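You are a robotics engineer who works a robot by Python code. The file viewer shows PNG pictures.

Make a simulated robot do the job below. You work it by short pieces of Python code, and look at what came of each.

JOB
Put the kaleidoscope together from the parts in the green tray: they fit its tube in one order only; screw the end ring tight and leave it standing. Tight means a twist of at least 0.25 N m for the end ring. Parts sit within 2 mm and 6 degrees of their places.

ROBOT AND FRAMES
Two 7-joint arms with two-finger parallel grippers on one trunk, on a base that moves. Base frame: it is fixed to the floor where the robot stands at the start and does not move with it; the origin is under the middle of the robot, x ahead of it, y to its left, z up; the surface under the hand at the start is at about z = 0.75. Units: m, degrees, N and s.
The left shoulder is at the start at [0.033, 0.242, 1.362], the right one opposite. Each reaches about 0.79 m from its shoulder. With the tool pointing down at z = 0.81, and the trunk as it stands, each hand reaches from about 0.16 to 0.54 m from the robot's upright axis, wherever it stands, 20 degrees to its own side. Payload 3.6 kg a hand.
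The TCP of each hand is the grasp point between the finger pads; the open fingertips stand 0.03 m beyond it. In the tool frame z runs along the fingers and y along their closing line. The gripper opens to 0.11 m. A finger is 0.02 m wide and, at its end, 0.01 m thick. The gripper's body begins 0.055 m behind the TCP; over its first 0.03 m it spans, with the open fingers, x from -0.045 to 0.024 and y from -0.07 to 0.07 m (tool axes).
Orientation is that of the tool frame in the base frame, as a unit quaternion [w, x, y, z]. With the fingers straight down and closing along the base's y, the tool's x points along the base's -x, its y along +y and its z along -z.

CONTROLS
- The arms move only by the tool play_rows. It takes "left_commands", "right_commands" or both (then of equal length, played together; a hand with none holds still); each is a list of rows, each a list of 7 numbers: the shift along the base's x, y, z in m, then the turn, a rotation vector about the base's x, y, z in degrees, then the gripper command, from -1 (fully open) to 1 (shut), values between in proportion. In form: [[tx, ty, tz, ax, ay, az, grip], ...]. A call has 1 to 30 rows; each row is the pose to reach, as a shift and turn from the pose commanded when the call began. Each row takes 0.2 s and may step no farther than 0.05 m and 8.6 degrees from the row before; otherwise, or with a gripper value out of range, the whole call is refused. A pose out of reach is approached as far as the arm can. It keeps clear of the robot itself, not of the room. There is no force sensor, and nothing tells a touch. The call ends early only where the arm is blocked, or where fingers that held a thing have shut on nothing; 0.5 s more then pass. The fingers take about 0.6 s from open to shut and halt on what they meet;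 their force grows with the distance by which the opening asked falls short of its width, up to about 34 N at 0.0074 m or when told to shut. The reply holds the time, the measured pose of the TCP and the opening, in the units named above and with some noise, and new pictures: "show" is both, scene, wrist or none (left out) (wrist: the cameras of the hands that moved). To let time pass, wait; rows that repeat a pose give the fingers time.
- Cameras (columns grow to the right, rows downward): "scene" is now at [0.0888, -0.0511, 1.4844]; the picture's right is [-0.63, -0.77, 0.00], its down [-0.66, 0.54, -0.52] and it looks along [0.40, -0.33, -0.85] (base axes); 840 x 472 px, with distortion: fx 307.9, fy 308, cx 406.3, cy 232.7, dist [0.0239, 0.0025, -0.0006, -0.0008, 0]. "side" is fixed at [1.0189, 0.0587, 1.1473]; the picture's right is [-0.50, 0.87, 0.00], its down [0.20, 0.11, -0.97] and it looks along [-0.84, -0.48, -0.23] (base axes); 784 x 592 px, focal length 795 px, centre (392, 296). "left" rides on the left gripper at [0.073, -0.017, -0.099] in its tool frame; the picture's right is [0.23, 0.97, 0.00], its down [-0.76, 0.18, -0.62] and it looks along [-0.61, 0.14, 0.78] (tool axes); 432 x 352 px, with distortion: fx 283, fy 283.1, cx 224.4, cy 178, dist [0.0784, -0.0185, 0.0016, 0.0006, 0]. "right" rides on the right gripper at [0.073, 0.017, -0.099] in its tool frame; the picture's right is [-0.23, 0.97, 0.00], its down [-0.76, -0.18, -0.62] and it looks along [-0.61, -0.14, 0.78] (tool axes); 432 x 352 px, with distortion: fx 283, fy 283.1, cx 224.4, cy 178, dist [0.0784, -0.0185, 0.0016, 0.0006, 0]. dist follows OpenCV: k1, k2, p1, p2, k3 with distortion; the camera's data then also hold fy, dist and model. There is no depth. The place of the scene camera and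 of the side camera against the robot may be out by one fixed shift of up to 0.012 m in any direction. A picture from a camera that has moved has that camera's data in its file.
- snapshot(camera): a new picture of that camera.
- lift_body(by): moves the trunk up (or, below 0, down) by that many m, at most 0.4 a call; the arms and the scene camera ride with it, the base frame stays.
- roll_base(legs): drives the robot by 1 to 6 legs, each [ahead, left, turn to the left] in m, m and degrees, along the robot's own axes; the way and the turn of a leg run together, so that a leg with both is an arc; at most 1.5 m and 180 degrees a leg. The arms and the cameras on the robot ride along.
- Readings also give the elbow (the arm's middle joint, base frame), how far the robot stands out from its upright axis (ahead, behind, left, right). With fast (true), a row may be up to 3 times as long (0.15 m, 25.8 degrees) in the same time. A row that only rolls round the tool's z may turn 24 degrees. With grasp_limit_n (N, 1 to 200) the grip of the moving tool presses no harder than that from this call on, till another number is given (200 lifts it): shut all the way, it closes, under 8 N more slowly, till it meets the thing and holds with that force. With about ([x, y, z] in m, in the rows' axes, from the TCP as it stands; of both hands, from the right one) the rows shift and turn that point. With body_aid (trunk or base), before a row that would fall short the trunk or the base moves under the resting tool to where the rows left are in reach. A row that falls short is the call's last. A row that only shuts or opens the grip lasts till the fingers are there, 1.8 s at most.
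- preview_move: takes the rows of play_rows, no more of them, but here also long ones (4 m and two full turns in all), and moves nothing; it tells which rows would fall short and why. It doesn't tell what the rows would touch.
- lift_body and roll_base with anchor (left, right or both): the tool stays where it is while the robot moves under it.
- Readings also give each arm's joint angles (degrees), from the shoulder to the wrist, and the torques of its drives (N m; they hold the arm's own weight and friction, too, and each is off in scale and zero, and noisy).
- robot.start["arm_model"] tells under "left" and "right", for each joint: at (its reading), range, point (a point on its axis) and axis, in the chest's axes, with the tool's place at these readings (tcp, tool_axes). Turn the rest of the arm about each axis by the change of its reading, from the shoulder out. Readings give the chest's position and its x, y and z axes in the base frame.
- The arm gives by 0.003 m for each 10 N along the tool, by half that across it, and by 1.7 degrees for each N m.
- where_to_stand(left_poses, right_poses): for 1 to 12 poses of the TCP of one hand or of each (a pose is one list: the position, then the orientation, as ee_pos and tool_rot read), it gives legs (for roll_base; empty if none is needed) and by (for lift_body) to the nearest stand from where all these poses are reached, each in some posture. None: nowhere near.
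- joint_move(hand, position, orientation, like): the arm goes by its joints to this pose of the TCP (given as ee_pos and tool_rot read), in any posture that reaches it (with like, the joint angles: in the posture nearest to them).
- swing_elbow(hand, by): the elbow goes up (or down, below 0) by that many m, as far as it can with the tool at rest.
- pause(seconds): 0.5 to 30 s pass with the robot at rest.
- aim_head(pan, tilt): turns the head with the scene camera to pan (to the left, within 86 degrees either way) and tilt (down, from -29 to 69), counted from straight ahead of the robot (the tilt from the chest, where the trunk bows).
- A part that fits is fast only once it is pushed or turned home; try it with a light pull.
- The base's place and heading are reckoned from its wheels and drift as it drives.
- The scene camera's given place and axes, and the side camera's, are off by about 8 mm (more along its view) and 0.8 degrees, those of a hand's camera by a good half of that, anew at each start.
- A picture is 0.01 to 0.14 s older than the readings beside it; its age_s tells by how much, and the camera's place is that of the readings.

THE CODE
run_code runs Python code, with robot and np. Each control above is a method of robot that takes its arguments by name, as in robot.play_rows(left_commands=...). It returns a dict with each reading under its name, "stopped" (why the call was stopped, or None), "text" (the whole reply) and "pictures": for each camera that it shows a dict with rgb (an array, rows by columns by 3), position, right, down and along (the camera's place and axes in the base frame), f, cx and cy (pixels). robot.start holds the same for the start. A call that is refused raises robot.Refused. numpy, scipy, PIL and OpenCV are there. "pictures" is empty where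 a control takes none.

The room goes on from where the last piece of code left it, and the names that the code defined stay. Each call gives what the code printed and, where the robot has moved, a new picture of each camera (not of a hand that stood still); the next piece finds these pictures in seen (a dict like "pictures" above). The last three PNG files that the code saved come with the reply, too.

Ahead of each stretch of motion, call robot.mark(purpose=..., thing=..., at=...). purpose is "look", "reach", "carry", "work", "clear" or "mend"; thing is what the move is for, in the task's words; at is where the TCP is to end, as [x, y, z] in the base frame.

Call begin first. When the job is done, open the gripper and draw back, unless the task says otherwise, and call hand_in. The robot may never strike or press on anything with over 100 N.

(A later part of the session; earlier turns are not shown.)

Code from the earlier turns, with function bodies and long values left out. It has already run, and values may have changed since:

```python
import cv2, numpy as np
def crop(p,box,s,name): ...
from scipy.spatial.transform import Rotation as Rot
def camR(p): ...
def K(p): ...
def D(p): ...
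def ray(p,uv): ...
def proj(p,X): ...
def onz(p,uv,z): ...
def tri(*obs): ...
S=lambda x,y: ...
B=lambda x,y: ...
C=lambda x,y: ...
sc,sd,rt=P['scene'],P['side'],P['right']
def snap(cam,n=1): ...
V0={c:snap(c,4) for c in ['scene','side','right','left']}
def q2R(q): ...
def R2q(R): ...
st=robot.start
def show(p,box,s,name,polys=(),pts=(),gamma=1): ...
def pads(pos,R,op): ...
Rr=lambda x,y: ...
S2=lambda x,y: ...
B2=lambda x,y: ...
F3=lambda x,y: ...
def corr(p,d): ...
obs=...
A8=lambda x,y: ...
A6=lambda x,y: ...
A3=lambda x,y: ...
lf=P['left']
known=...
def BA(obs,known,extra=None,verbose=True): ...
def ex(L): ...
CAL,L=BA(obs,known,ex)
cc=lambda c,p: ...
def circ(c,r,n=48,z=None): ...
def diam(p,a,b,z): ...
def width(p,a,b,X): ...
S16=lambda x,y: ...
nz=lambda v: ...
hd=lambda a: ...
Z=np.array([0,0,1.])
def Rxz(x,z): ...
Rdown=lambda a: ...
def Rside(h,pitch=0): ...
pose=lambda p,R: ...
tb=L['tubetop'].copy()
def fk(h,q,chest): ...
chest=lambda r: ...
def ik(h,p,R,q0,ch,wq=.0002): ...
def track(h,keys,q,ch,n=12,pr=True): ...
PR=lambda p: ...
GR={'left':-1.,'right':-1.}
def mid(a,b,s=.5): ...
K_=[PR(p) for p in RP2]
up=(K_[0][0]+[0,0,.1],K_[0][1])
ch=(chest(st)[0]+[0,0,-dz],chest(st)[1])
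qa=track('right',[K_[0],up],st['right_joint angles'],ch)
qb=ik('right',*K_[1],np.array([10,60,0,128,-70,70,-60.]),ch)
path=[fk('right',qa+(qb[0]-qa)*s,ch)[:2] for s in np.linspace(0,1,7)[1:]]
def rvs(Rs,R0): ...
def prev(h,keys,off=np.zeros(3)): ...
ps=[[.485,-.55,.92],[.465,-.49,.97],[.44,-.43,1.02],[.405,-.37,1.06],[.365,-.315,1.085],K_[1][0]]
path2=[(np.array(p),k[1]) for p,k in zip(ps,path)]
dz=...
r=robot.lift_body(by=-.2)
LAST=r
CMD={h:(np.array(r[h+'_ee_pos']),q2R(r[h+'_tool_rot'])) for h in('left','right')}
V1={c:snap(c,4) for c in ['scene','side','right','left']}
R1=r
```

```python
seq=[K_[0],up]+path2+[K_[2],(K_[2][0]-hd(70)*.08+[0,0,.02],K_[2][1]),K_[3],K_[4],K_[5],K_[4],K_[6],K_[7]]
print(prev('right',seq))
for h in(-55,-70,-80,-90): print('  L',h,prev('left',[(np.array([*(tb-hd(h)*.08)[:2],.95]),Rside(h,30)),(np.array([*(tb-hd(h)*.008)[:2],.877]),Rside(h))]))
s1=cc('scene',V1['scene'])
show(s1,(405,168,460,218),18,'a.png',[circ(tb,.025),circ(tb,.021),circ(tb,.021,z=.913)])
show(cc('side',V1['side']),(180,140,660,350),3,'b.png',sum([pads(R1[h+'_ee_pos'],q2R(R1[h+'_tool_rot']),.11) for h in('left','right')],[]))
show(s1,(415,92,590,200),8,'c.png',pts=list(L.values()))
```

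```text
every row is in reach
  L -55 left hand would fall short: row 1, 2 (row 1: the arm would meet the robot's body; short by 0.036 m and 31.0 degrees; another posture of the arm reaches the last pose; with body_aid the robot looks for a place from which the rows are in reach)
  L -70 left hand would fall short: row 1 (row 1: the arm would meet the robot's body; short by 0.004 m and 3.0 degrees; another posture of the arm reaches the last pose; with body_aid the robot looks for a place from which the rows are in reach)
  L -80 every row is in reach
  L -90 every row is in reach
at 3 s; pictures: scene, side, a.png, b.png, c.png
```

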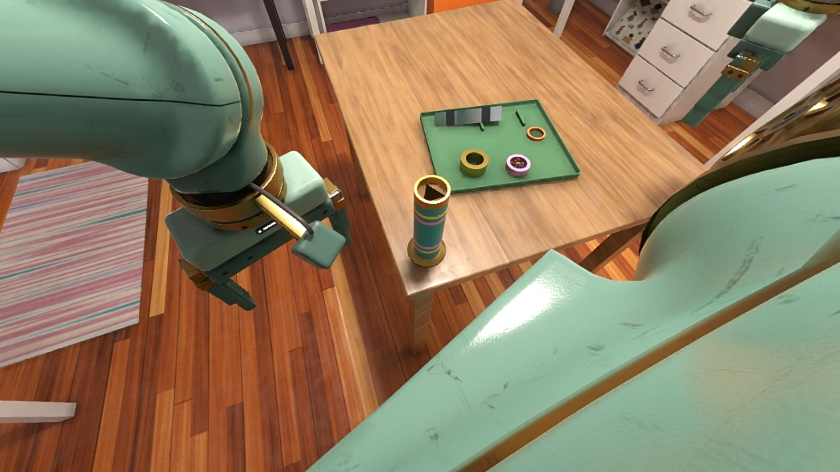

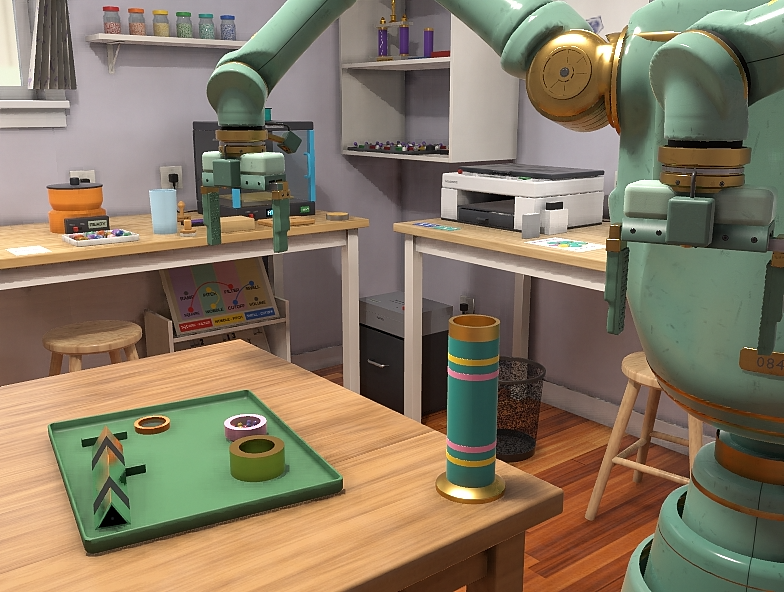

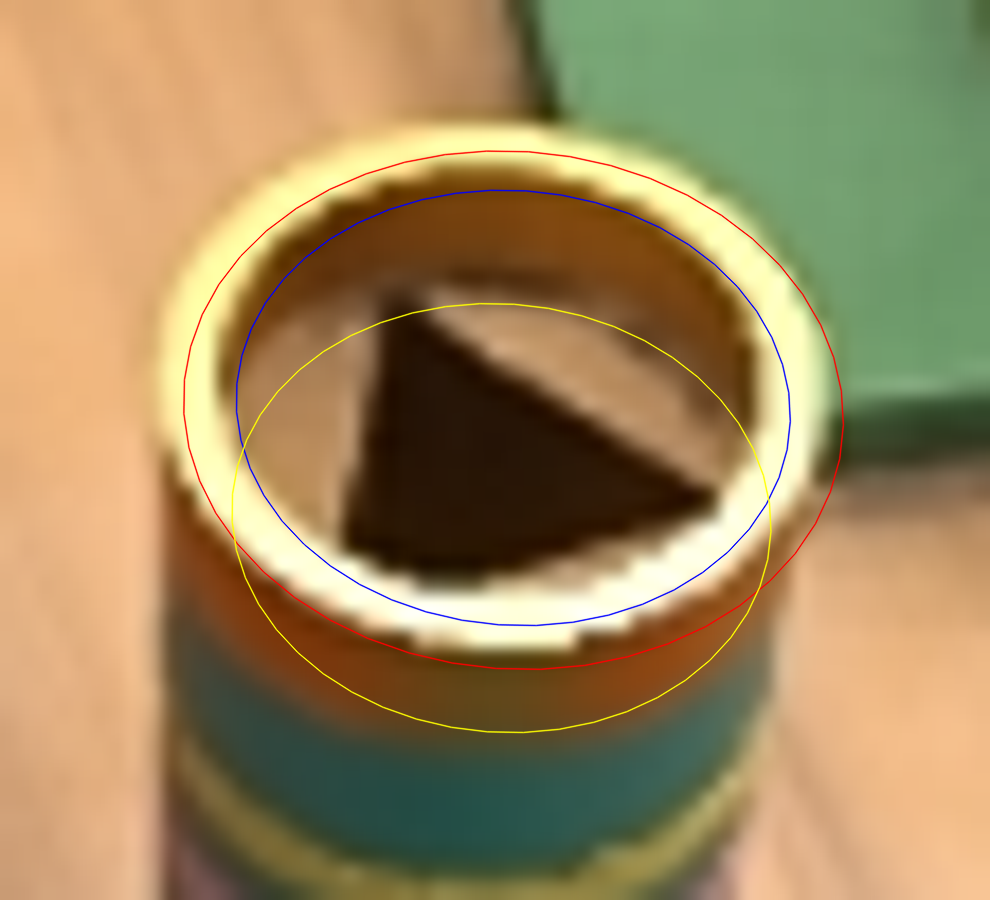

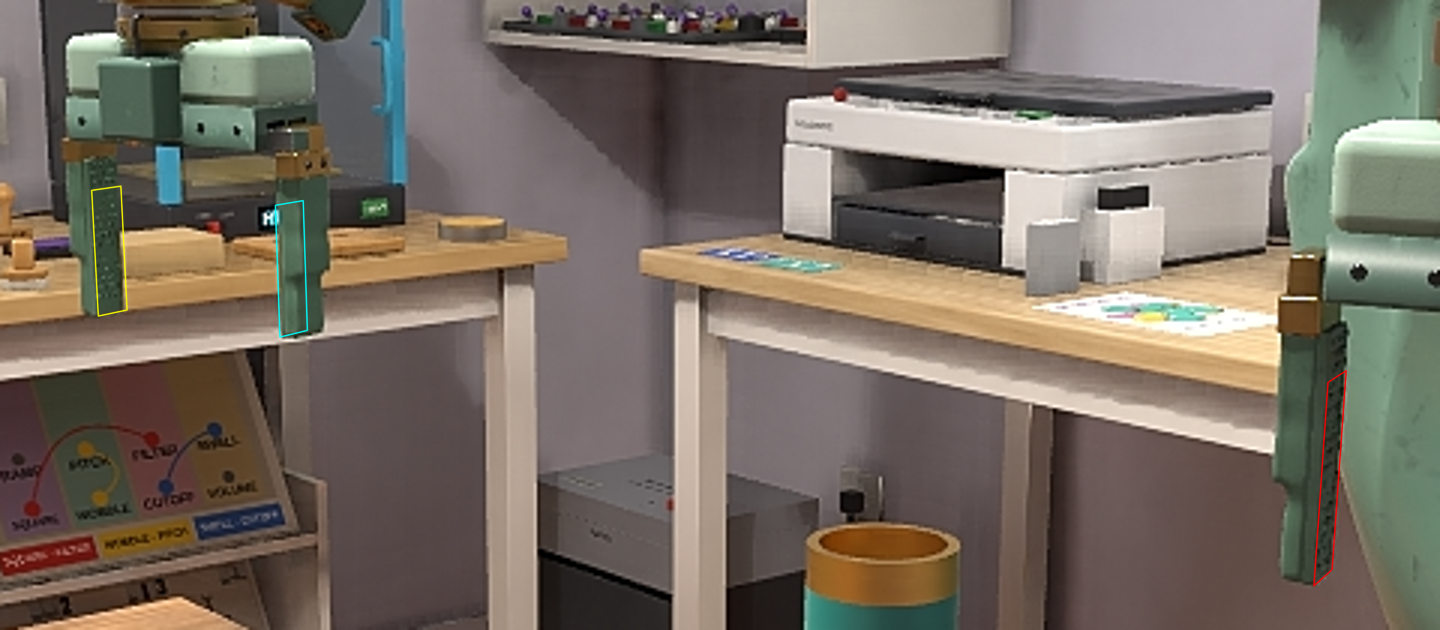

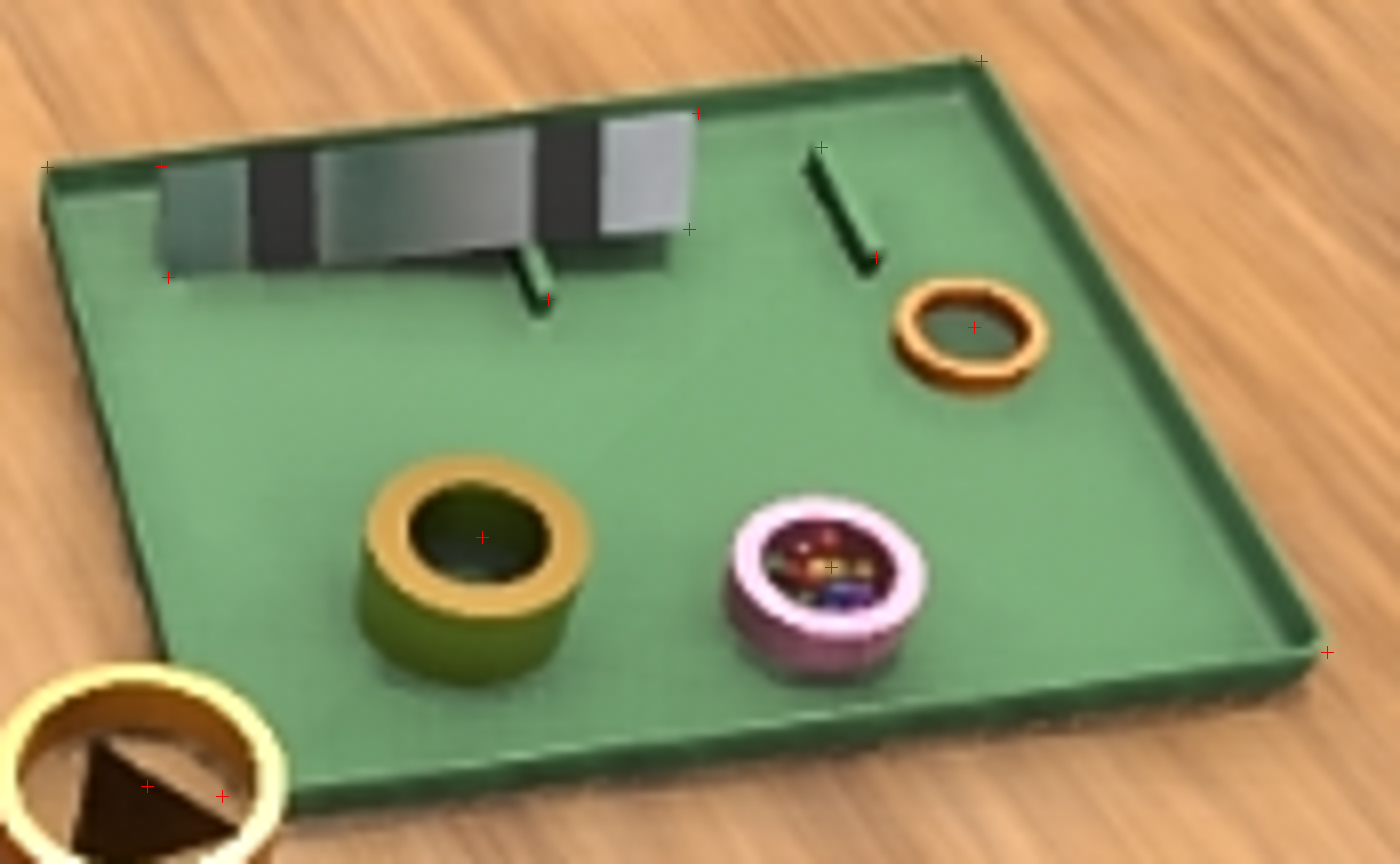

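```python
U=lambda box,s:(lambda x,y:(box[0]+(x+.5)/s-.5,box[1]+(y+.5)/s-.5))
f=U((415,92),8);p=V1['scene']
for k,uv in {'endring':f(479,535),'cell':f(828,566),'lens':f(971,327),'apexR':f(694,110),'nearR':f(688,230),'apexL':f(160,165),'nearL':f(163,272),'tubetop':U((405,168),18)(493,383),'tubebase':U((300,60),4)(507,764)}.items(): obs.append(('scene',p,k,uv,.4))
f=U((180,140),3);p=V1['side']
rp1=np.array(R1['right_ee_pos']);lp1=np.array(R1['left_ee_pos'])
known+=[('side',p,rp1+[0,-.055,-.03],f(111,313),.7),('side',p,rp1+[.009,.055,-.03],f(281,337),.7),('side',p,lp1+[.009,-.055,-.03],f(1315,583),.7)]
obs.append(('right',V1['right'],'lens',(281.3,197.2),.7))
CAL,L=BA(obs,known,ex)
from scipy.interpolate import PchipInterpolator, CubicSpline
def curve(h,keys,vp,vr):
    ks=[(*CMD[h],GR[h])]
    for k in keys: ks.append((np.array(k[0],float),k[1],k[2] if len(k)>2 else ks[-1][2]))
    d=[max(np.linalg.norm(b[0]-a[0])/vp,np.degrees(Rot.from_matrix(b[1]@a[1].T).magnitude())/vr,1e-3) for a,b in zip(ks,ks[1:])]
    t=np.concatenate([[0],np.cumsum(d)]);T=t[-1];t=t/T
    Q=[Rot.from_matrix(k[1]).as_quat() for k in ks]
    for i in range(1,len(Q)):
        if Q[i]@Q[i-1]<0:Q[i]=-Q[i]
    fp,fq,fg=PchipInterpolator(t,[k[0] for k in ks]),PchipInterpolator(t,Q),PchipInterpolator(t,[k[2] for k in ks])
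    return (lambda s:(fp(s),Rot.from_quat(fq(s)).as_matrix(),float(np.clip(fg(s),-1,1)))),T
def plan(vp=.035,vr=7,n=None,**hk):
    cs={h:curve(h,k,vp,vr) for h,k in hk.items()}
    n=n or int(np.ceil(max(c[1] for c in cs.values())))+1
    while True:
        wv=np.minimum(np.minimum(np.arange(1,n+1),np.arange(n,0,-1))/2.5,1);s=np.cumsum(wv)/wv.sum();s[-1]=1
        out={h:[c[0](x) for x in s] for h,c in cs.items()};ok=True
        for h,o in out.items():
            for a,b in zip([CMD[h]]+o,o):
                if np.linalg.norm(b[0]-a[0])>.047 or np.degrees(Rot.from_matrix(b[1]@a[1].T).magnitude())>7.9: ok=False
            for i in range(0,n,30):
                rv=[np.zeros(3)]+rvs([k[1] for k in o[i:i+30]],([CMD[h]]+o)[i][1])
                if np.linalg.norm(np.diff(rv,axis=0),axis=1).max()>8.5: ok=False
        if ok:return out
        n+=1
def report(r,hs):
    for h in hs:
        dp=np.array(r[h+'_ee_pos'])-CMD[h][0];dr=np.degrees(Rot.from_matrix(q2R(r[h+'_tool_rot'])@CMD[h][1].T).as_rotvec())
        print(h,'pos',r[h+'_ee_pos'],'err mm',np.round(dp*1e3,1),'deg',np.round(dr,2),'open',r[h+'_opening'],'\n  q',r[h+'_joint angles'],'\n  tq',r[h+'_joint torques'])
    print('t',r['t'],'stopped',r['stopped'],'chest',r['chest position'])
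def play(out,quiet=False,**kw):
    global LAST
    n=len(next(iter(out.values())))
    for i in range(0,n,30):
        a={}
        for h,o in out.items():
            o=o[i:i+30];p0,R0=CMD[h]
            a[h+'_commands']=[[*map(float,k[0]-p0),*map(float,rv),float(k[2])] for k,rv in zip(o,rvs([k[1] for k in o],R0))]
        r=robot.play_rows(**a,**kw);LAST=r
        for h,o in out.items():
            k=o[i:i+30][-1];CMD[h]=(k[0],k[1]);GR[h]=k[2]
        if r['stopped']: print('STOPPED',r['text']);break
    if not quiet: report(r,out)
    return r
gr=lambda op:float(np.clip(1-2*op/.11,-1,1))
tb=L['tubetop'].copy();HL=-85
u=nz(L['apexL']+L['nearL']-L['apexR']-L['nearR']); w=nz(np.cross(u,Z)); v=np.cross(w,u)
Rg=Rxz(-u,.5*w-.866*v);N=L['nearR']+u*.011; M=N+.0225*w+.013*v;pg=(N+M)/2-Rg[:,2]*.0245
o=plan(left=[([*(tb-hd(HL)*.04)[:2],.955],Rside(HL,35))],right=[(pg-Rg[:,2]*.065,Rg,gr(.06))])
for h in o: print(len(o[h]),prev(h,o[h]))
for p,R,g in o['left']:
    pts_=np.array([p+R@[x,y,z] for x in(-.01,.01) for y in(-.07,-.055,.055,.07) for z in(.03,0,-.03)]+[p+R@[x,y,-.055] for x in(-.045,.024) for y in(-.07,0,.07)]+[p+R@[.09,-.017,-.08]])
    dd=np.hypot(np.maximum(np.linalg.norm((pts_-tb)[:,:2],axis=1)-.025,0),np.maximum(pts_[:,2]-tb[2],0));print(round(dd.min(),3),end=' ')
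```

```text
scene [0.0046 0.0109 0.0228] [-0.1228 -0.3124  0.5249]
side [-0.0047  0.016  -0.0041] [-0.3539 -0.4683 -0.1237]
right [ 0.0004 -0.0025  0.0025] [-0.533  -0.0982  0.4568]
left [ 0.004  -0.0024  0.004 ] [0.063  0.0989 0.0565]
apexL [ 0.5856 -0.4979  0.7811]
apexR [ 0.4893 -0.6166  0.7961]
cell [ 0.3601 -0.5322  0.7718]
endring [ 0.4223 -0.4627  0.7806]
lens [ 0.3988 -0.6455  0.7618]
nearL [ 0.5723 -0.4901  0.7547]
nearR [ 0.4754 -0.6086  0.7681]
rib1b [ 0.4868 -0.5623  0.7616]
rib2a [ 0.4781 -0.673   0.7629]
rib2b [ 0.4361 -0.648   0.7619]
tray_far_left [ 0.6231 -0.4866  0.7645]
tray_far_right [ 0.4715 -0.7394  0.7646]
tray_near_left [ 0.4121 -0.3615  0.7645]
tray_near_right [ 0.2609 -0.6134  0.7645]
tubebase [ 0.3355 -0.2526  0.7485]
tubetop [ 0.3362 -0.2527  0.9268]
17 every row is in reach
17 every row is in reach
0.101 0.091 0.081 0.071 0.064 0.058 0.054 0.052 0.05 0.047 0.045 0.043 0.041 0.04 0.038 0.036 0.034
at 3 s; pictures: scene, side
```

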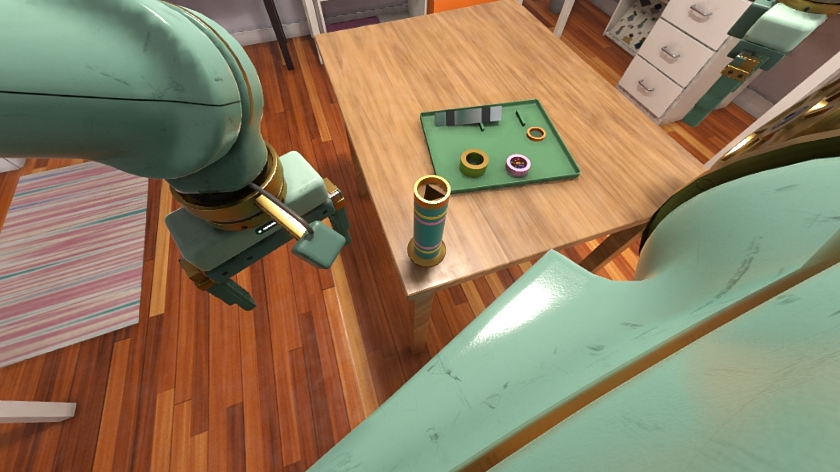

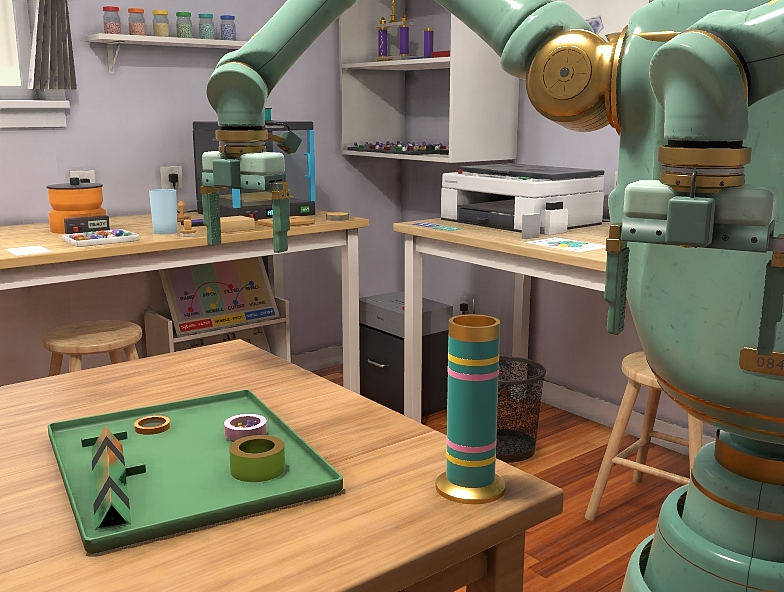

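```python
def mark(purpose,thing,at): robot.mark(purpose=purpose,thing=thing,at=[round(float(a),4) for a in at])
mark('reach','mirror prism (right hand) and tube (left hand)',o['right'][-1][0])
R2=play(o)
V2={c:snap(c,6) for c in ['scene','side','right','left']}
show(cc('left',V2['left']),(120,40,330,240),5,'a.png',[circ(tb,.025),circ(tb,.021),circ(tb,.021,z=.913)])
show(cc('right',V2['right']),(100,0,380,240),4,'b.png',pts=list(L.values()))
```

```text
left pos [0.3336, -0.2123, 0.9536] err mm [ 0.9  0.5 -1.4] deg [-0.06  0.19  0.11] open 0.1103 
  q [134.5, -22.4, -134.2, 109.5, 141.1, 30.8, 154.9] 
  tq [11.04, 5.15, 3.71, -2.77, -0.15, 0.49, 0.1]
right pos [0.4629, -0.5718, 0.8499] err mm [ 1.6  1.1 -0.9] deg [0.1  0.28 0.05] open 0.0609 
  q [-46.8, 146.8, -21.1, 98.9, 23.1, -13.6, 72.5] 
  tq [12.44, 6.86, 0.31, -2.91, -0.01, -0.36, 0.03]
t 6.9 stopped None chest [0.0609, -0.0002, 1.164]
at 7 s; pictures: scene, right, left, side, a.png, b.png
```

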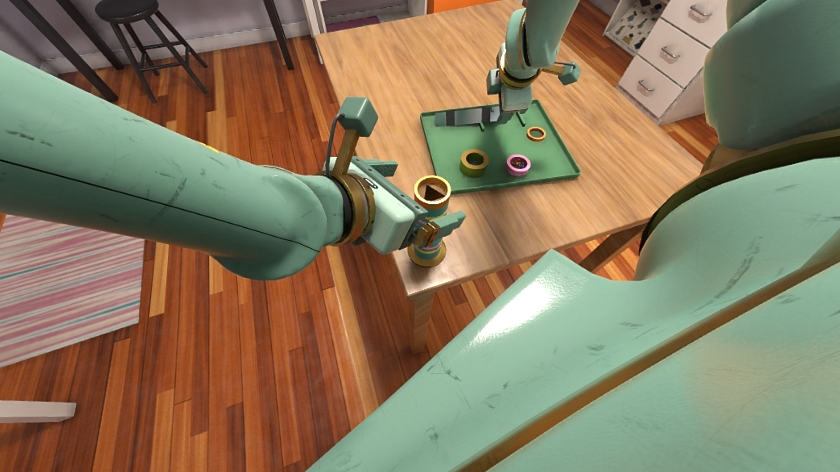

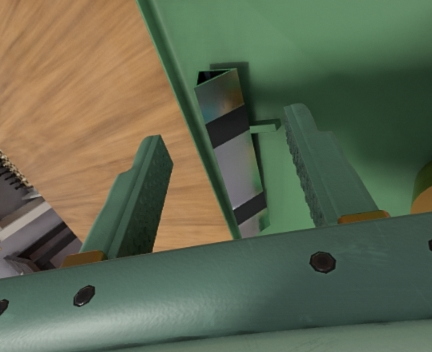

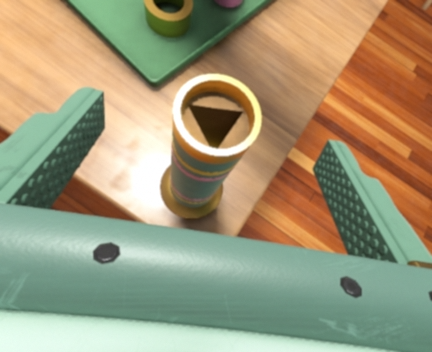

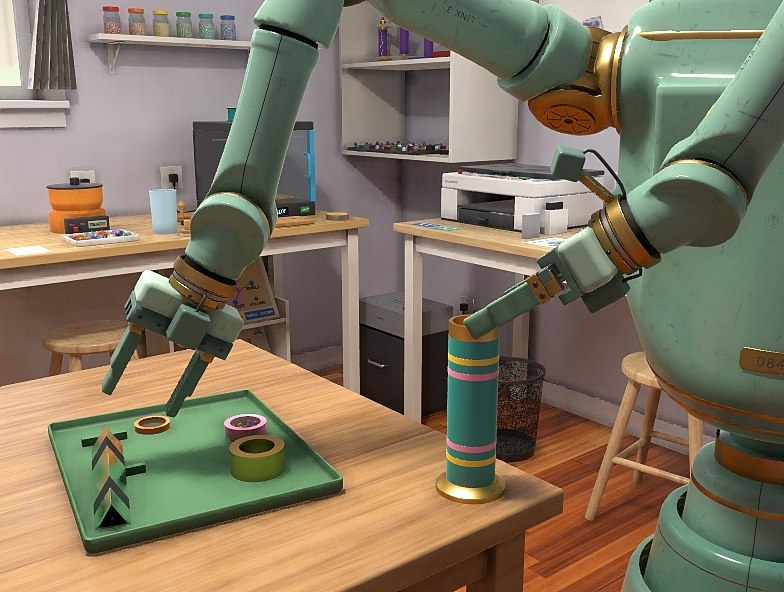

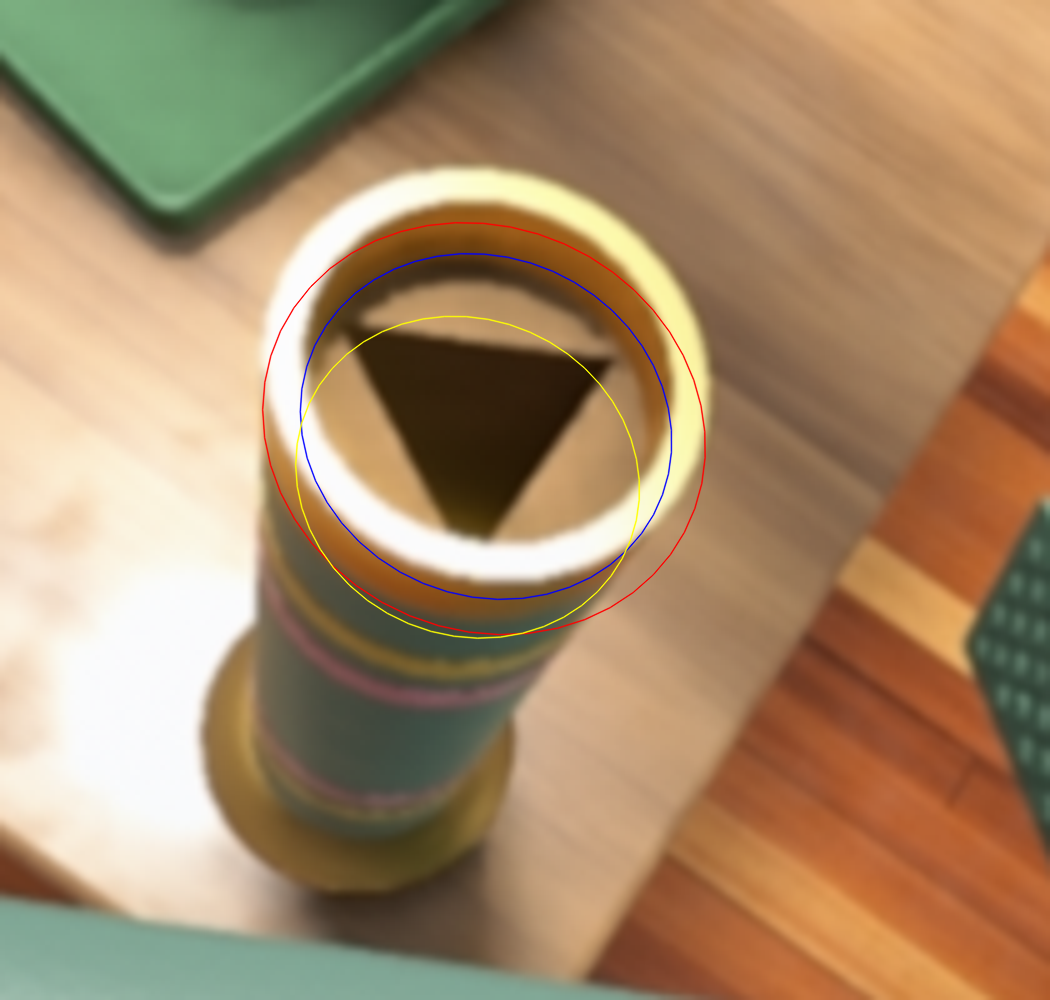

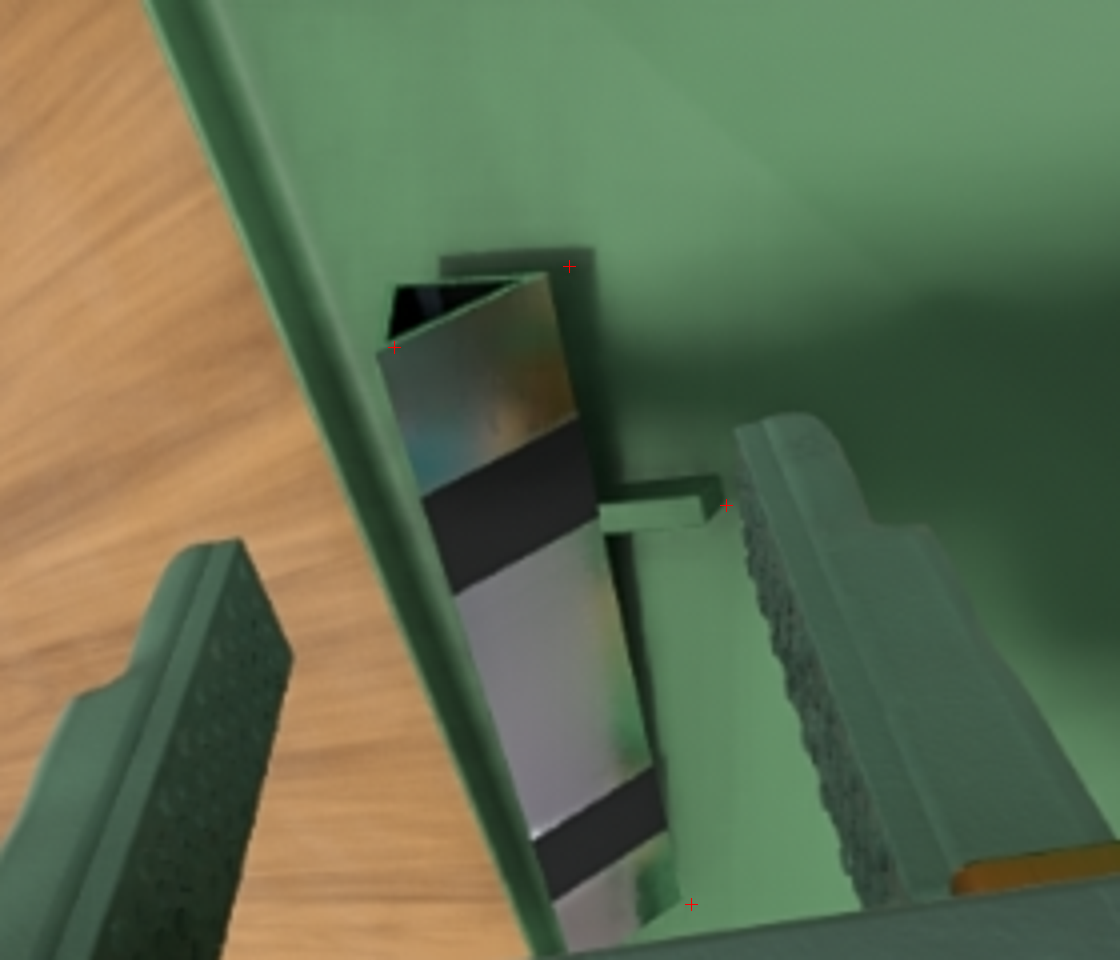

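```python
def fing(r,h,x,s,z=.03,t=0): return np.array(r[h+'_ee_pos'])+q2R(r[h+'_tool_rot'])@[x,s*(r[h+'_opening']/2+t),z]
PD=lambda r,h:pads(r[h+'_ee_pos'],q2R(r[h+'_tool_rot']),r[h+'_opening'])
show(cc('side',V2['side']),(80,340,220,480),7,'a.png',PD(R2,'right'))
show(cc('side',V2['side']),(440,260,560,360),8,'b.png',PD(R2,'left'))
show(cc('scene',V2['scene']),(350,145,480,260),8,'c.png',PD(R2,'left'))
print(V2['right']['position'],np.array(R2['right_ee_pos'])+q2R(R2['right_tool_rot'])@[.073,.017,-.099])
print(V2['left']['position'],np.array(R2['left_ee_pos'])+q2R(R2['left_tool_rot'])@[.073,-.017,-.099])
for V,r in((V0,st),(V1,R1),(V2,R2)):
    for h in('left','right'):
        R=q2R(r[h+'_tool_rot']);print(h,R.T@(V[h]['position']-r[h+'_ee_pos']),np.degrees(Rot.from_matrix(R.T@camR(V[h])).as_rotvec()),r[h+'_tool_rot'])
```

```text
[ 0.3738 -0.5828  0.9355] [ 0.3721 -0.5823  0.934 ]
[ 0.3472 -0.1725  1.0714] [ 0.3474 -0.1716  1.0701]
left [ 0.0702 -0.0178 -0.1   ] [-32.6165 -25.7481  73.6874] [0.0, 0.0, 1.0, 0.0]
right [ 0.0723  0.0167 -0.0987] [-27.3762 -34.4317  98.7459] [0.0, 0.0, 1.0, 0.0]
left [ 0.0723 -0.0186 -0.0997] [-32.5287 -25.7892  73.7487] [0.0, 0.0, 1.0, 0.0]
right [ 0.0714  0.0156 -0.1002] [-27.4567 -34.5225  98.7255] [0.0, 0.0, 1.0, 0.0]
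left [ 0.0746 -0.0167 -0.099 ] [-32.5018 -25.791   73.85  ] [0.313, 0.655, -0.598, 0.34]
right [ 0.0725  0.0148 -0.0996] [-27.3576 -34.5     98.8378] [0.069, -0.426, 0.867, -0.251]
at 7 s; pictures: a.png, b.png, c.png
```

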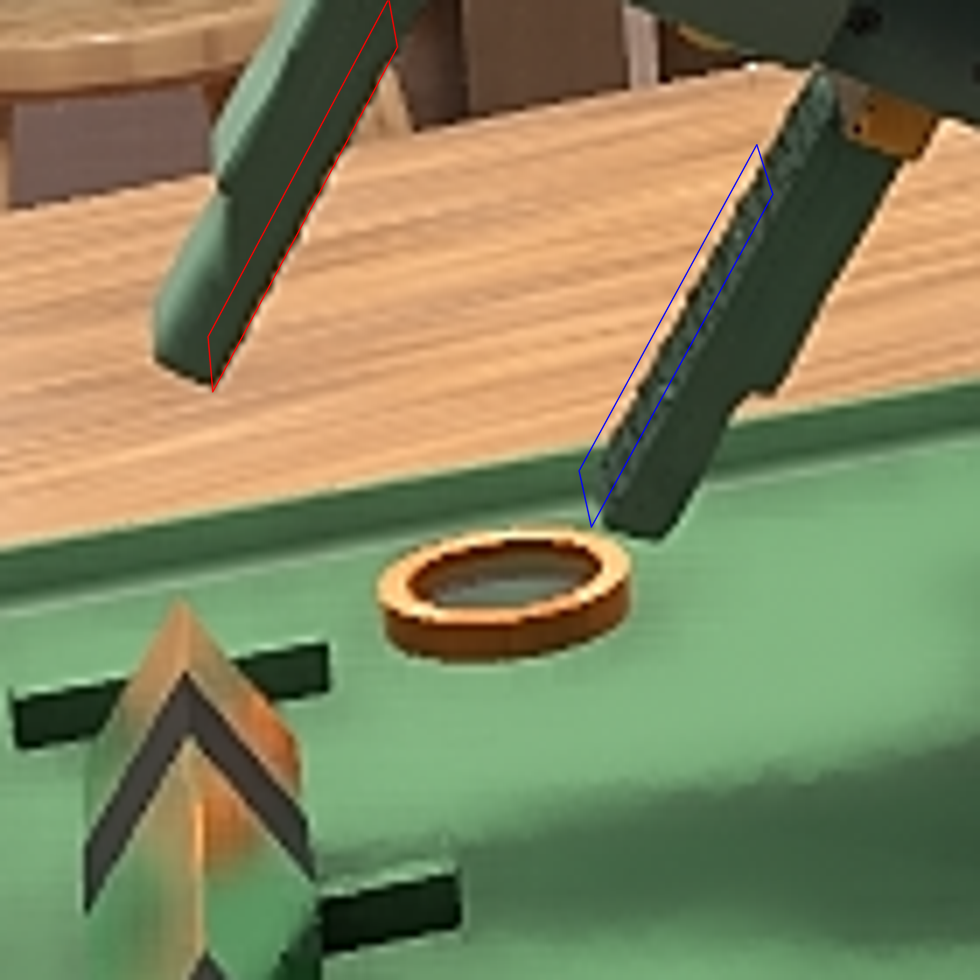

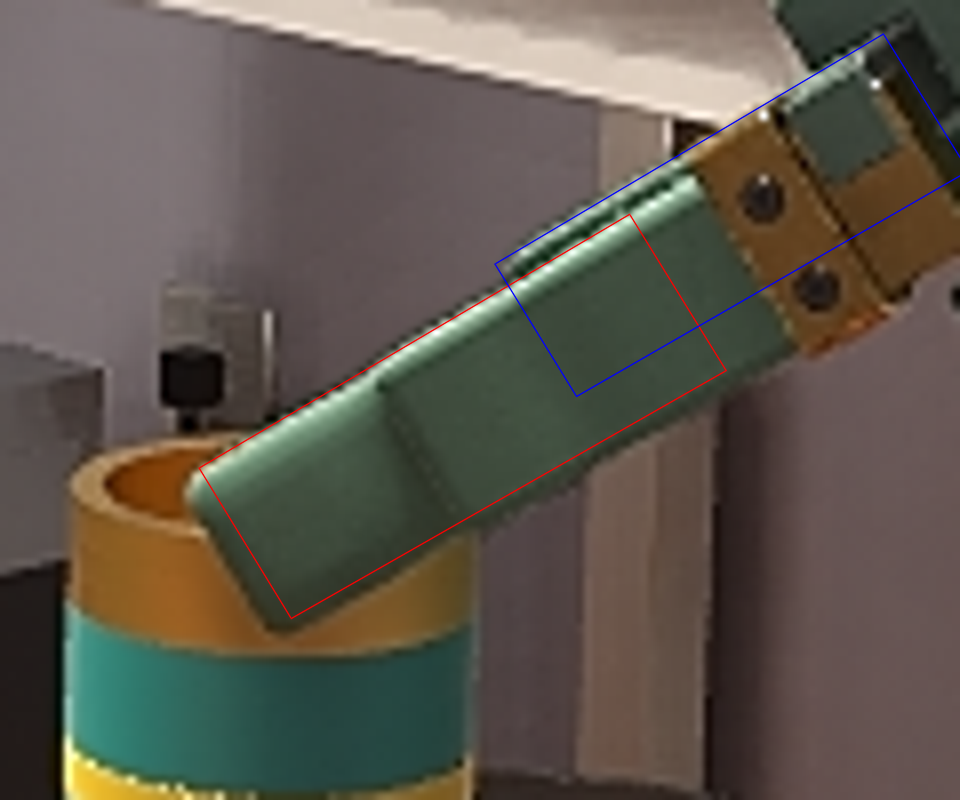

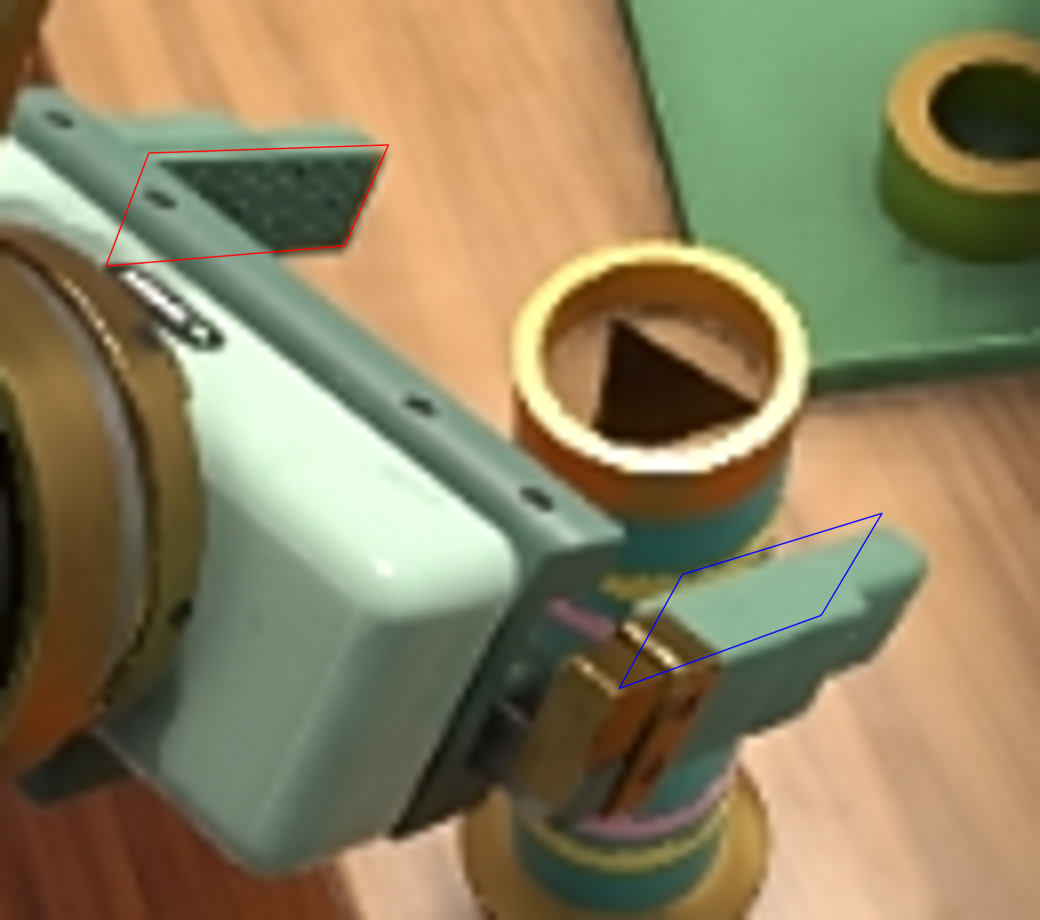

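```python
MT={'left':np.array([.073,-.017,-.099]),'right':np.array([.073,.017,-.099])}
MR={h:Rot.from_matrix([q2R(r[h+'_tool_rot']).T@camR(V[h]) for V,r in((V0,st),(V1,R1),(V2,R2))]).mean().as_matrix() for h in MT}
def tcp(h,p):
    R=camR(p)@MR[h].T;return np.array(p['position'])-R@MT[h],R
for h in MT: print(h,[tcp(h,V[h])[0] for V in(V0,V1,V2)],CMD[h][0])
def fg(h,V,op,x,s,z=.03):
    p,R=tcp(h,V[h]);return p+R@[x,s*op/2,z]
W=.0092
known=[('side',sd,fg('right',V0,.11,0,-1),A8(230,819),.7),('side',sd,fg('right',V0,.11,-W,1),A8(705,816),.7),('side',sd,fg('left',V0,.11,W,-1),A3(1409,299),1),
 ('scene',sc,fg('left',V0,.11,W,1),A6(556,820),1),('scene',sc,fg('left',V0,.11,W,-1),A6(1066,506),1)]
for (x,s),uv in {(-W,-1):(395,515),(W,-1):(347,432),(-W,1):(1010,392),(W,1):(1015,285)}.items(): known.append(('right',rt,fg('right',V0,.11,x,s),F3(*uv),1))
for (x,s),uv in {(-W,-1):(314,385),(W,-1):(309,275),(-W,1):(938,507),(W,1):(987,421)}.items(): known.append(('left',lf,fg('left',V0,.11,x,s),F3(*uv),1))
f=U((180,140),3)
known+=[('side',sd,fg('right',V1,.11,0,-1),f(111,313),.7),('side',sd,fg('right',V1,.11,-W,1),f(281,337),.7),('side',sd,fg('left',V1,.11,-W,-1),f(1315,583),.7)]
f=U((80,340),7);known+=[('side',sd,fg('right',V2,.061,-W,-1),f(213,385),.5),('side',sd,fg('right',V2,.061,-W,1),f(600,522),.5)]
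f=U((440,260),8);known+=[('side',sd,fg('left',V2,.11,W,1),f(500,264),.7)]
f=U((350,145),8);known+=[('scene',V2['scene'],fg('left',V2,.11,W,-1),f(385,150),.6),('scene',V2['scene'],fg('left',V2,.11,-W,-1),f(342,250),.6)]
f=U((100,0),4);p=V2['right']
known+=[('right',p,fg('right',V2,.061,-W,-1),f(293,657),1),('right',p,fg('right',V2,.061,W,-1),f(240,540),1),('right',p,fg('right',V2,.061,W,1),f(735,430),1)]
for k,uv in dict(apexR=(376,353),nearR=(548,272),a1=(421,498),a2=(456,596),n1=(577,414),n2=(599,516),a3=(533,842),a4=(552,903),n3=(652,767),n4=(667,828),nearL=(680,900),rib1b=(703,515),farR=(392,278)).items(): obs.append(('right',p,k,f(*uv),.7))
for k,uv in dict(a1=(292,205),a2=(297,283),n1=(430,372),n2=(440,448),a3=(316,525),a4=(322,617),n3=(471,712),n4=(479,800),farR=(175,318)).items(): obs.append(('side',sd,k,B2(*uv),.7))
f=U((120,40),5);p=V2['left']
def cenfix(p,X,r,uv):   # ellipse centre -> image of circle centre
    e=cv2.fitEllipse(proj(p,circ(X,r)).astype(np.float32));return np.array(uv)+proj(p,X)[0]-e[0]
obs+=[('left',p,'tubetop',cenfix(cc('left',p),tb,.025,f(487.5,374)),.5),('left',p,'tray_near_left',f(170,211),1)]
CAL,L=BA(obs,known,ex)
tb=L['tubetop'].copy()
lc=cc('left',V2['left'])
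for z in(.917,.914,.911,.908):
    a,b=onz(lc,f(340,323),z),onz(lc,f(616,360),z);c1,c2=onz(lc,f(445,525),z),onz(lc,f(497,530),z)
    t=np.linalg.solve(np.stack([c1-a,b-c2],1)[:2],(b-a)[:2]);c=a+t[0]*(c1-a);T=np.array([a,b,c]);m=T.mean(0)
    print(z,m-tb,np.linalg.norm(T-np.roll(T,1,0),axis=1),np.degrees(np.arctan2(*(T-m)[:,1::-1].T)))
show(lc,(150,60,280,230),7,'a.png',[circ(tb,.025),circ(tb,.021),circ(tb,.021,z=.913),circ(tb,.036,z=.754)],gamma=.8)
```

```text
left [array([ 0.3461, -0.0537,  1.1684]), array([ 0.345 , -0.0545,  0.9695]), array([ 0.3335, -0.2132,  0.9549])] [ 0.3327 -0.2128  0.955 ]
right [array([ 0.1786, -0.6782,  1.1668]), array([ 0.1781, -0.6786,  0.9693]), array([ 0.4646, -0.5724,  0.8515])] [ 0.4613 -0.5729  0.8508]
res scene rib2a [ 0.7515 -0.5291]
res scene [0.3369 0.0013 1.1384] [-0.6848 -1.6243]
res scene [ 0.337  -0.1087  1.1383] [-2.2473  0.1752]
scene [0.0064 0.0085 0.0224] [-0.0984 -0.4703  0.4628]
side [-0.0076  0.0133 -0.0055] [-0.4958 -0.4144 -0.0491]
right [ 0.0005 -0.0032  0.0033] [-0.8837 -0.1383  0.4527]
left [0.0034 0.0004 0.0049] [ 0.0433 -0.1159 -0.0265]
a1 [ 0.5075 -0.5982  0.7955]
a2 [ 0.5201 -0.5825  0.7928]
a3 [ 0.5594 -0.5338  0.7876]
a4 [ 0.5723 -0.5184  0.7853]
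apexL [ 0.588  -0.4992  0.7827]
apexR [ 0.4917 -0.6174  0.7977]
cell [ 0.3623 -0.5336  0.773 ]
endring [ 0.4245 -0.4642  0.7817]
farR [ 0.5024 -0.6295  0.7698]
lens [ 0.401  -0.6465  0.763 ]
n1 [ 0.4936 -0.591   0.7677]
n2 [ 0.5062 -0.5751  0.7658]
n3 [ 0.5464 -0.5257  0.7594]
n4 [ 0.5585 -0.5106  0.7573]
nearL [ 0.5745 -0.4916  0.7559]
nearR [ 0.4782 -0.6096  0.7699]
rib1b [ 0.4904 -0.5632  0.7637]
rib2a [ 0.4807 -0.6739  0.7644]
rib2b [ 0.4387 -0.6489  0.7633]
tray_far_left [ 0.6256 -0.488   0.766 ]
tray_far_right [ 0.474  -0.7402  0.7659]
tray_near_left [ 0.4141 -0.363   0.7656]
tray_near_right [ 0.2633 -0.6143  0.7657]
tubebase [ 0.3372 -0.2544  0.749 ]
tubetop [ 0.3377 -0.2546  0.9281]
0.917 [ 0.0001  0.0004 -0.0111] [0.0336 0.0334 0.0336] [ -19.7203 -139.3522  100.493 ]
0.914 [ 0.     -0.0012 -0.0141] [0.0343 0.0341 0.0342] [ -19.7203 -139.3522  100.493 ]
0.911 [-0.0001 -0.0028 -0.0171] [0.0349 0.0347 0.0349] [ -19.7203 -139.3522  100.493 ]
0.908 [-0.0002 -0.0044 -0.0201] [0.0356 0.0354 0.0356] [ -19.7203 -139.3522  100.493 ]
at 7 s; pictures: a.png
```

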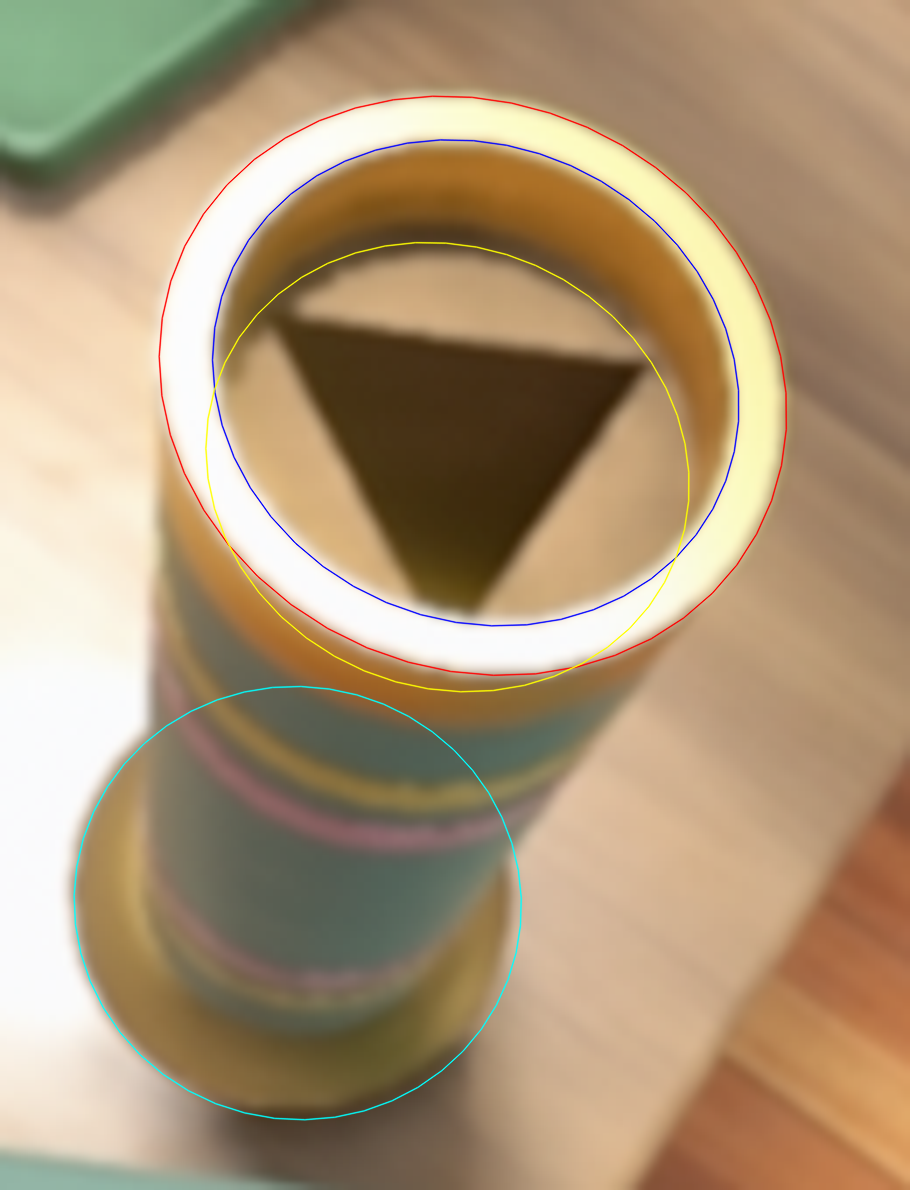

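```python
A=np.array([L[k] for k in['apexR','a1','a2','a3','a4','apexL']]);Nn=np.array([L[k] for k in['nearR','n1','n2','n3','n4','nearL']])
u=nz(np.linalg.svd(np.vstack([A-A.mean(0),Nn-Nn.mean(0)]))[2][0]);u*=np.sign(u[0]);w=nz(np.cross(u,Z));v=np.cross(w,u)
Fp=np.stack([u,w,v],1);print(u);print((A-Nn[0])@Fp,(Nn-Nn[0])@Fp,(L['farR']-Nn[0])@Fp,(L['rib1b']-Nn[0])@Fp)
Rg=Rxz(-u,.5*w-.866*v);N=L['nearR']+u*.009
pg=N-Rg[:,1]*.0137-Rg[:,2]*.0245
for op in(.0275,.036):
    print(op,[np.round(pg+Rg@[x,y,.03],4) for x in(-.01,.01) for y in(op/2+.01,)])
for h in CMD: CMD[h]=(tcp(h,V2[h])[0]*.6+.4*np.array(R2[h+'_ee_pos']),CMD[h][1])
pl=np.array([*(tb-hd(HL)*.008)[:2],.877])
for pt in(0,10,20):print('L',pt,prev('left',[(pl,Rside(HL,pt))]))
K_[0]=(pg,Rg);up=(pg+[0,0,.08],Rg)
seq=[K_[0],up]+path2+[K_[2],(K_[2][0]-hd(70)*.08+[0,0,.02],K_[2][1]),K_[3],K_[4],K_[5],K_[4],K_[6],K_[7]]
print(prev('right',seq))
seq=[K_[0],up]+[mid(up,K_[1],s) for s in(.25,.5,.75,1)]+[K_[2],(K_[2][0]-hd(70)*.08+[0,0,.02],K_[2][1]),K_[3],K_[4],K_[5],K_[4],K_[6],K_[7]]
print(prev('right',seq))
track('left',[(pl,Rside(HL,0))],R2['left_joint angles'],chest(R2))
track('right',[K_[0],up]+path2+[K_[2]],R2['right_joint angles'],chest(R2))
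```

```text
[ 0.6281  0.7723 -0.0957]
[[-0.0002  0.0154  0.0279]
 [ 0.0248  0.0155  0.0281]
 [ 0.0451  0.0154  0.0273]
 [ 0.1078  0.0152  0.0282]
 [ 0.1281  0.0154  0.0278]
 [ 0.153   0.0155  0.0275]] [[ 0.      0.      0.    ]
 [ 0.0243  0.0001  0.0002]
 [ 0.0446 -0.      0.0001]
 [ 0.1087 -0.0001 -0.0002]
 [ 0.1282 -0.0002 -0.0004]
 [ 0.1529  0.0003  0.0007]] [-0.0002  0.0313 -0.0001] [ 0.0441 -0.0198 -0.002 ]
0.0275 [array([ 0.4849, -0.5919,  0.7584]), array([ 0.4724, -0.6074,  0.7603])]
0.036 [array([ 0.4819, -0.5898,  0.7562]), array([ 0.4694, -0.6052,  0.7582])]
L 0 every row is in reach
L 10 every row is in reach
L 20 every row is in reach
every row is in reach
every row is in reach
left [  93.  -21. -144.   86.  100.   67.  142.] 0.0 elbow [0.36 0.12 1.11] wrist [ 0.32 -0.06  0.88]
right [-61. 143. -14.  83.  22.  -9.  72.] 0.0 elbow [ 0.32 -0.43  1.22] wrist [ 0.42 -0.53  0.96]
right [-46. 147. -23.  91.  43.  -5.  47.] 0.0 elbow [ 0.31 -0.42  1.28] wrist [ 0.42 -0.53  1.04]
right [-32. 141. -24.  94.  18.  18.  22.] 0.0 elbow [ 0.25 -0.45  1.32] wrist [ 0.41 -0.55  1.09]
right [-15. 131. -24.  98.  -1.  37.  -5.] 0.0 elbow [ 0.19 -0.48  1.33] wrist [ 0.39 -0.55  1.13]
right [  3. 121. -26. 104. -13.  51. -31.] 0.0 elbow [ 0.12 -0.52  1.31] wrist [ 0.36 -0.55  1.15]
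right [ 26. 114. -39. 114. -15.  57. -60.] 0.0 elbow [ 0.07 -0.53  1.27] wrist [ 0.33 -0.52  1.15]
right [ 48. 111. -58. 125.  -7.  57. -96.] 0.0 elbow [ 0.04 -0.54  1.24] wrist [ 0.3  -0.49  1.13]
right [  62.  111.  -79.  134.    1.   58. -141.] 0.0 elbow [ 0.02 -0.54  1.22] wrist [ 0.26 -0.45  1.09]
right [  55.   93.  -96.  119.    2.   62. -167.] 0.0 elbow [ 0.09 -0.55  1.15] wrist [ 0.26 -0.45  0.94]
at 7 s; pictures: scene, side
```

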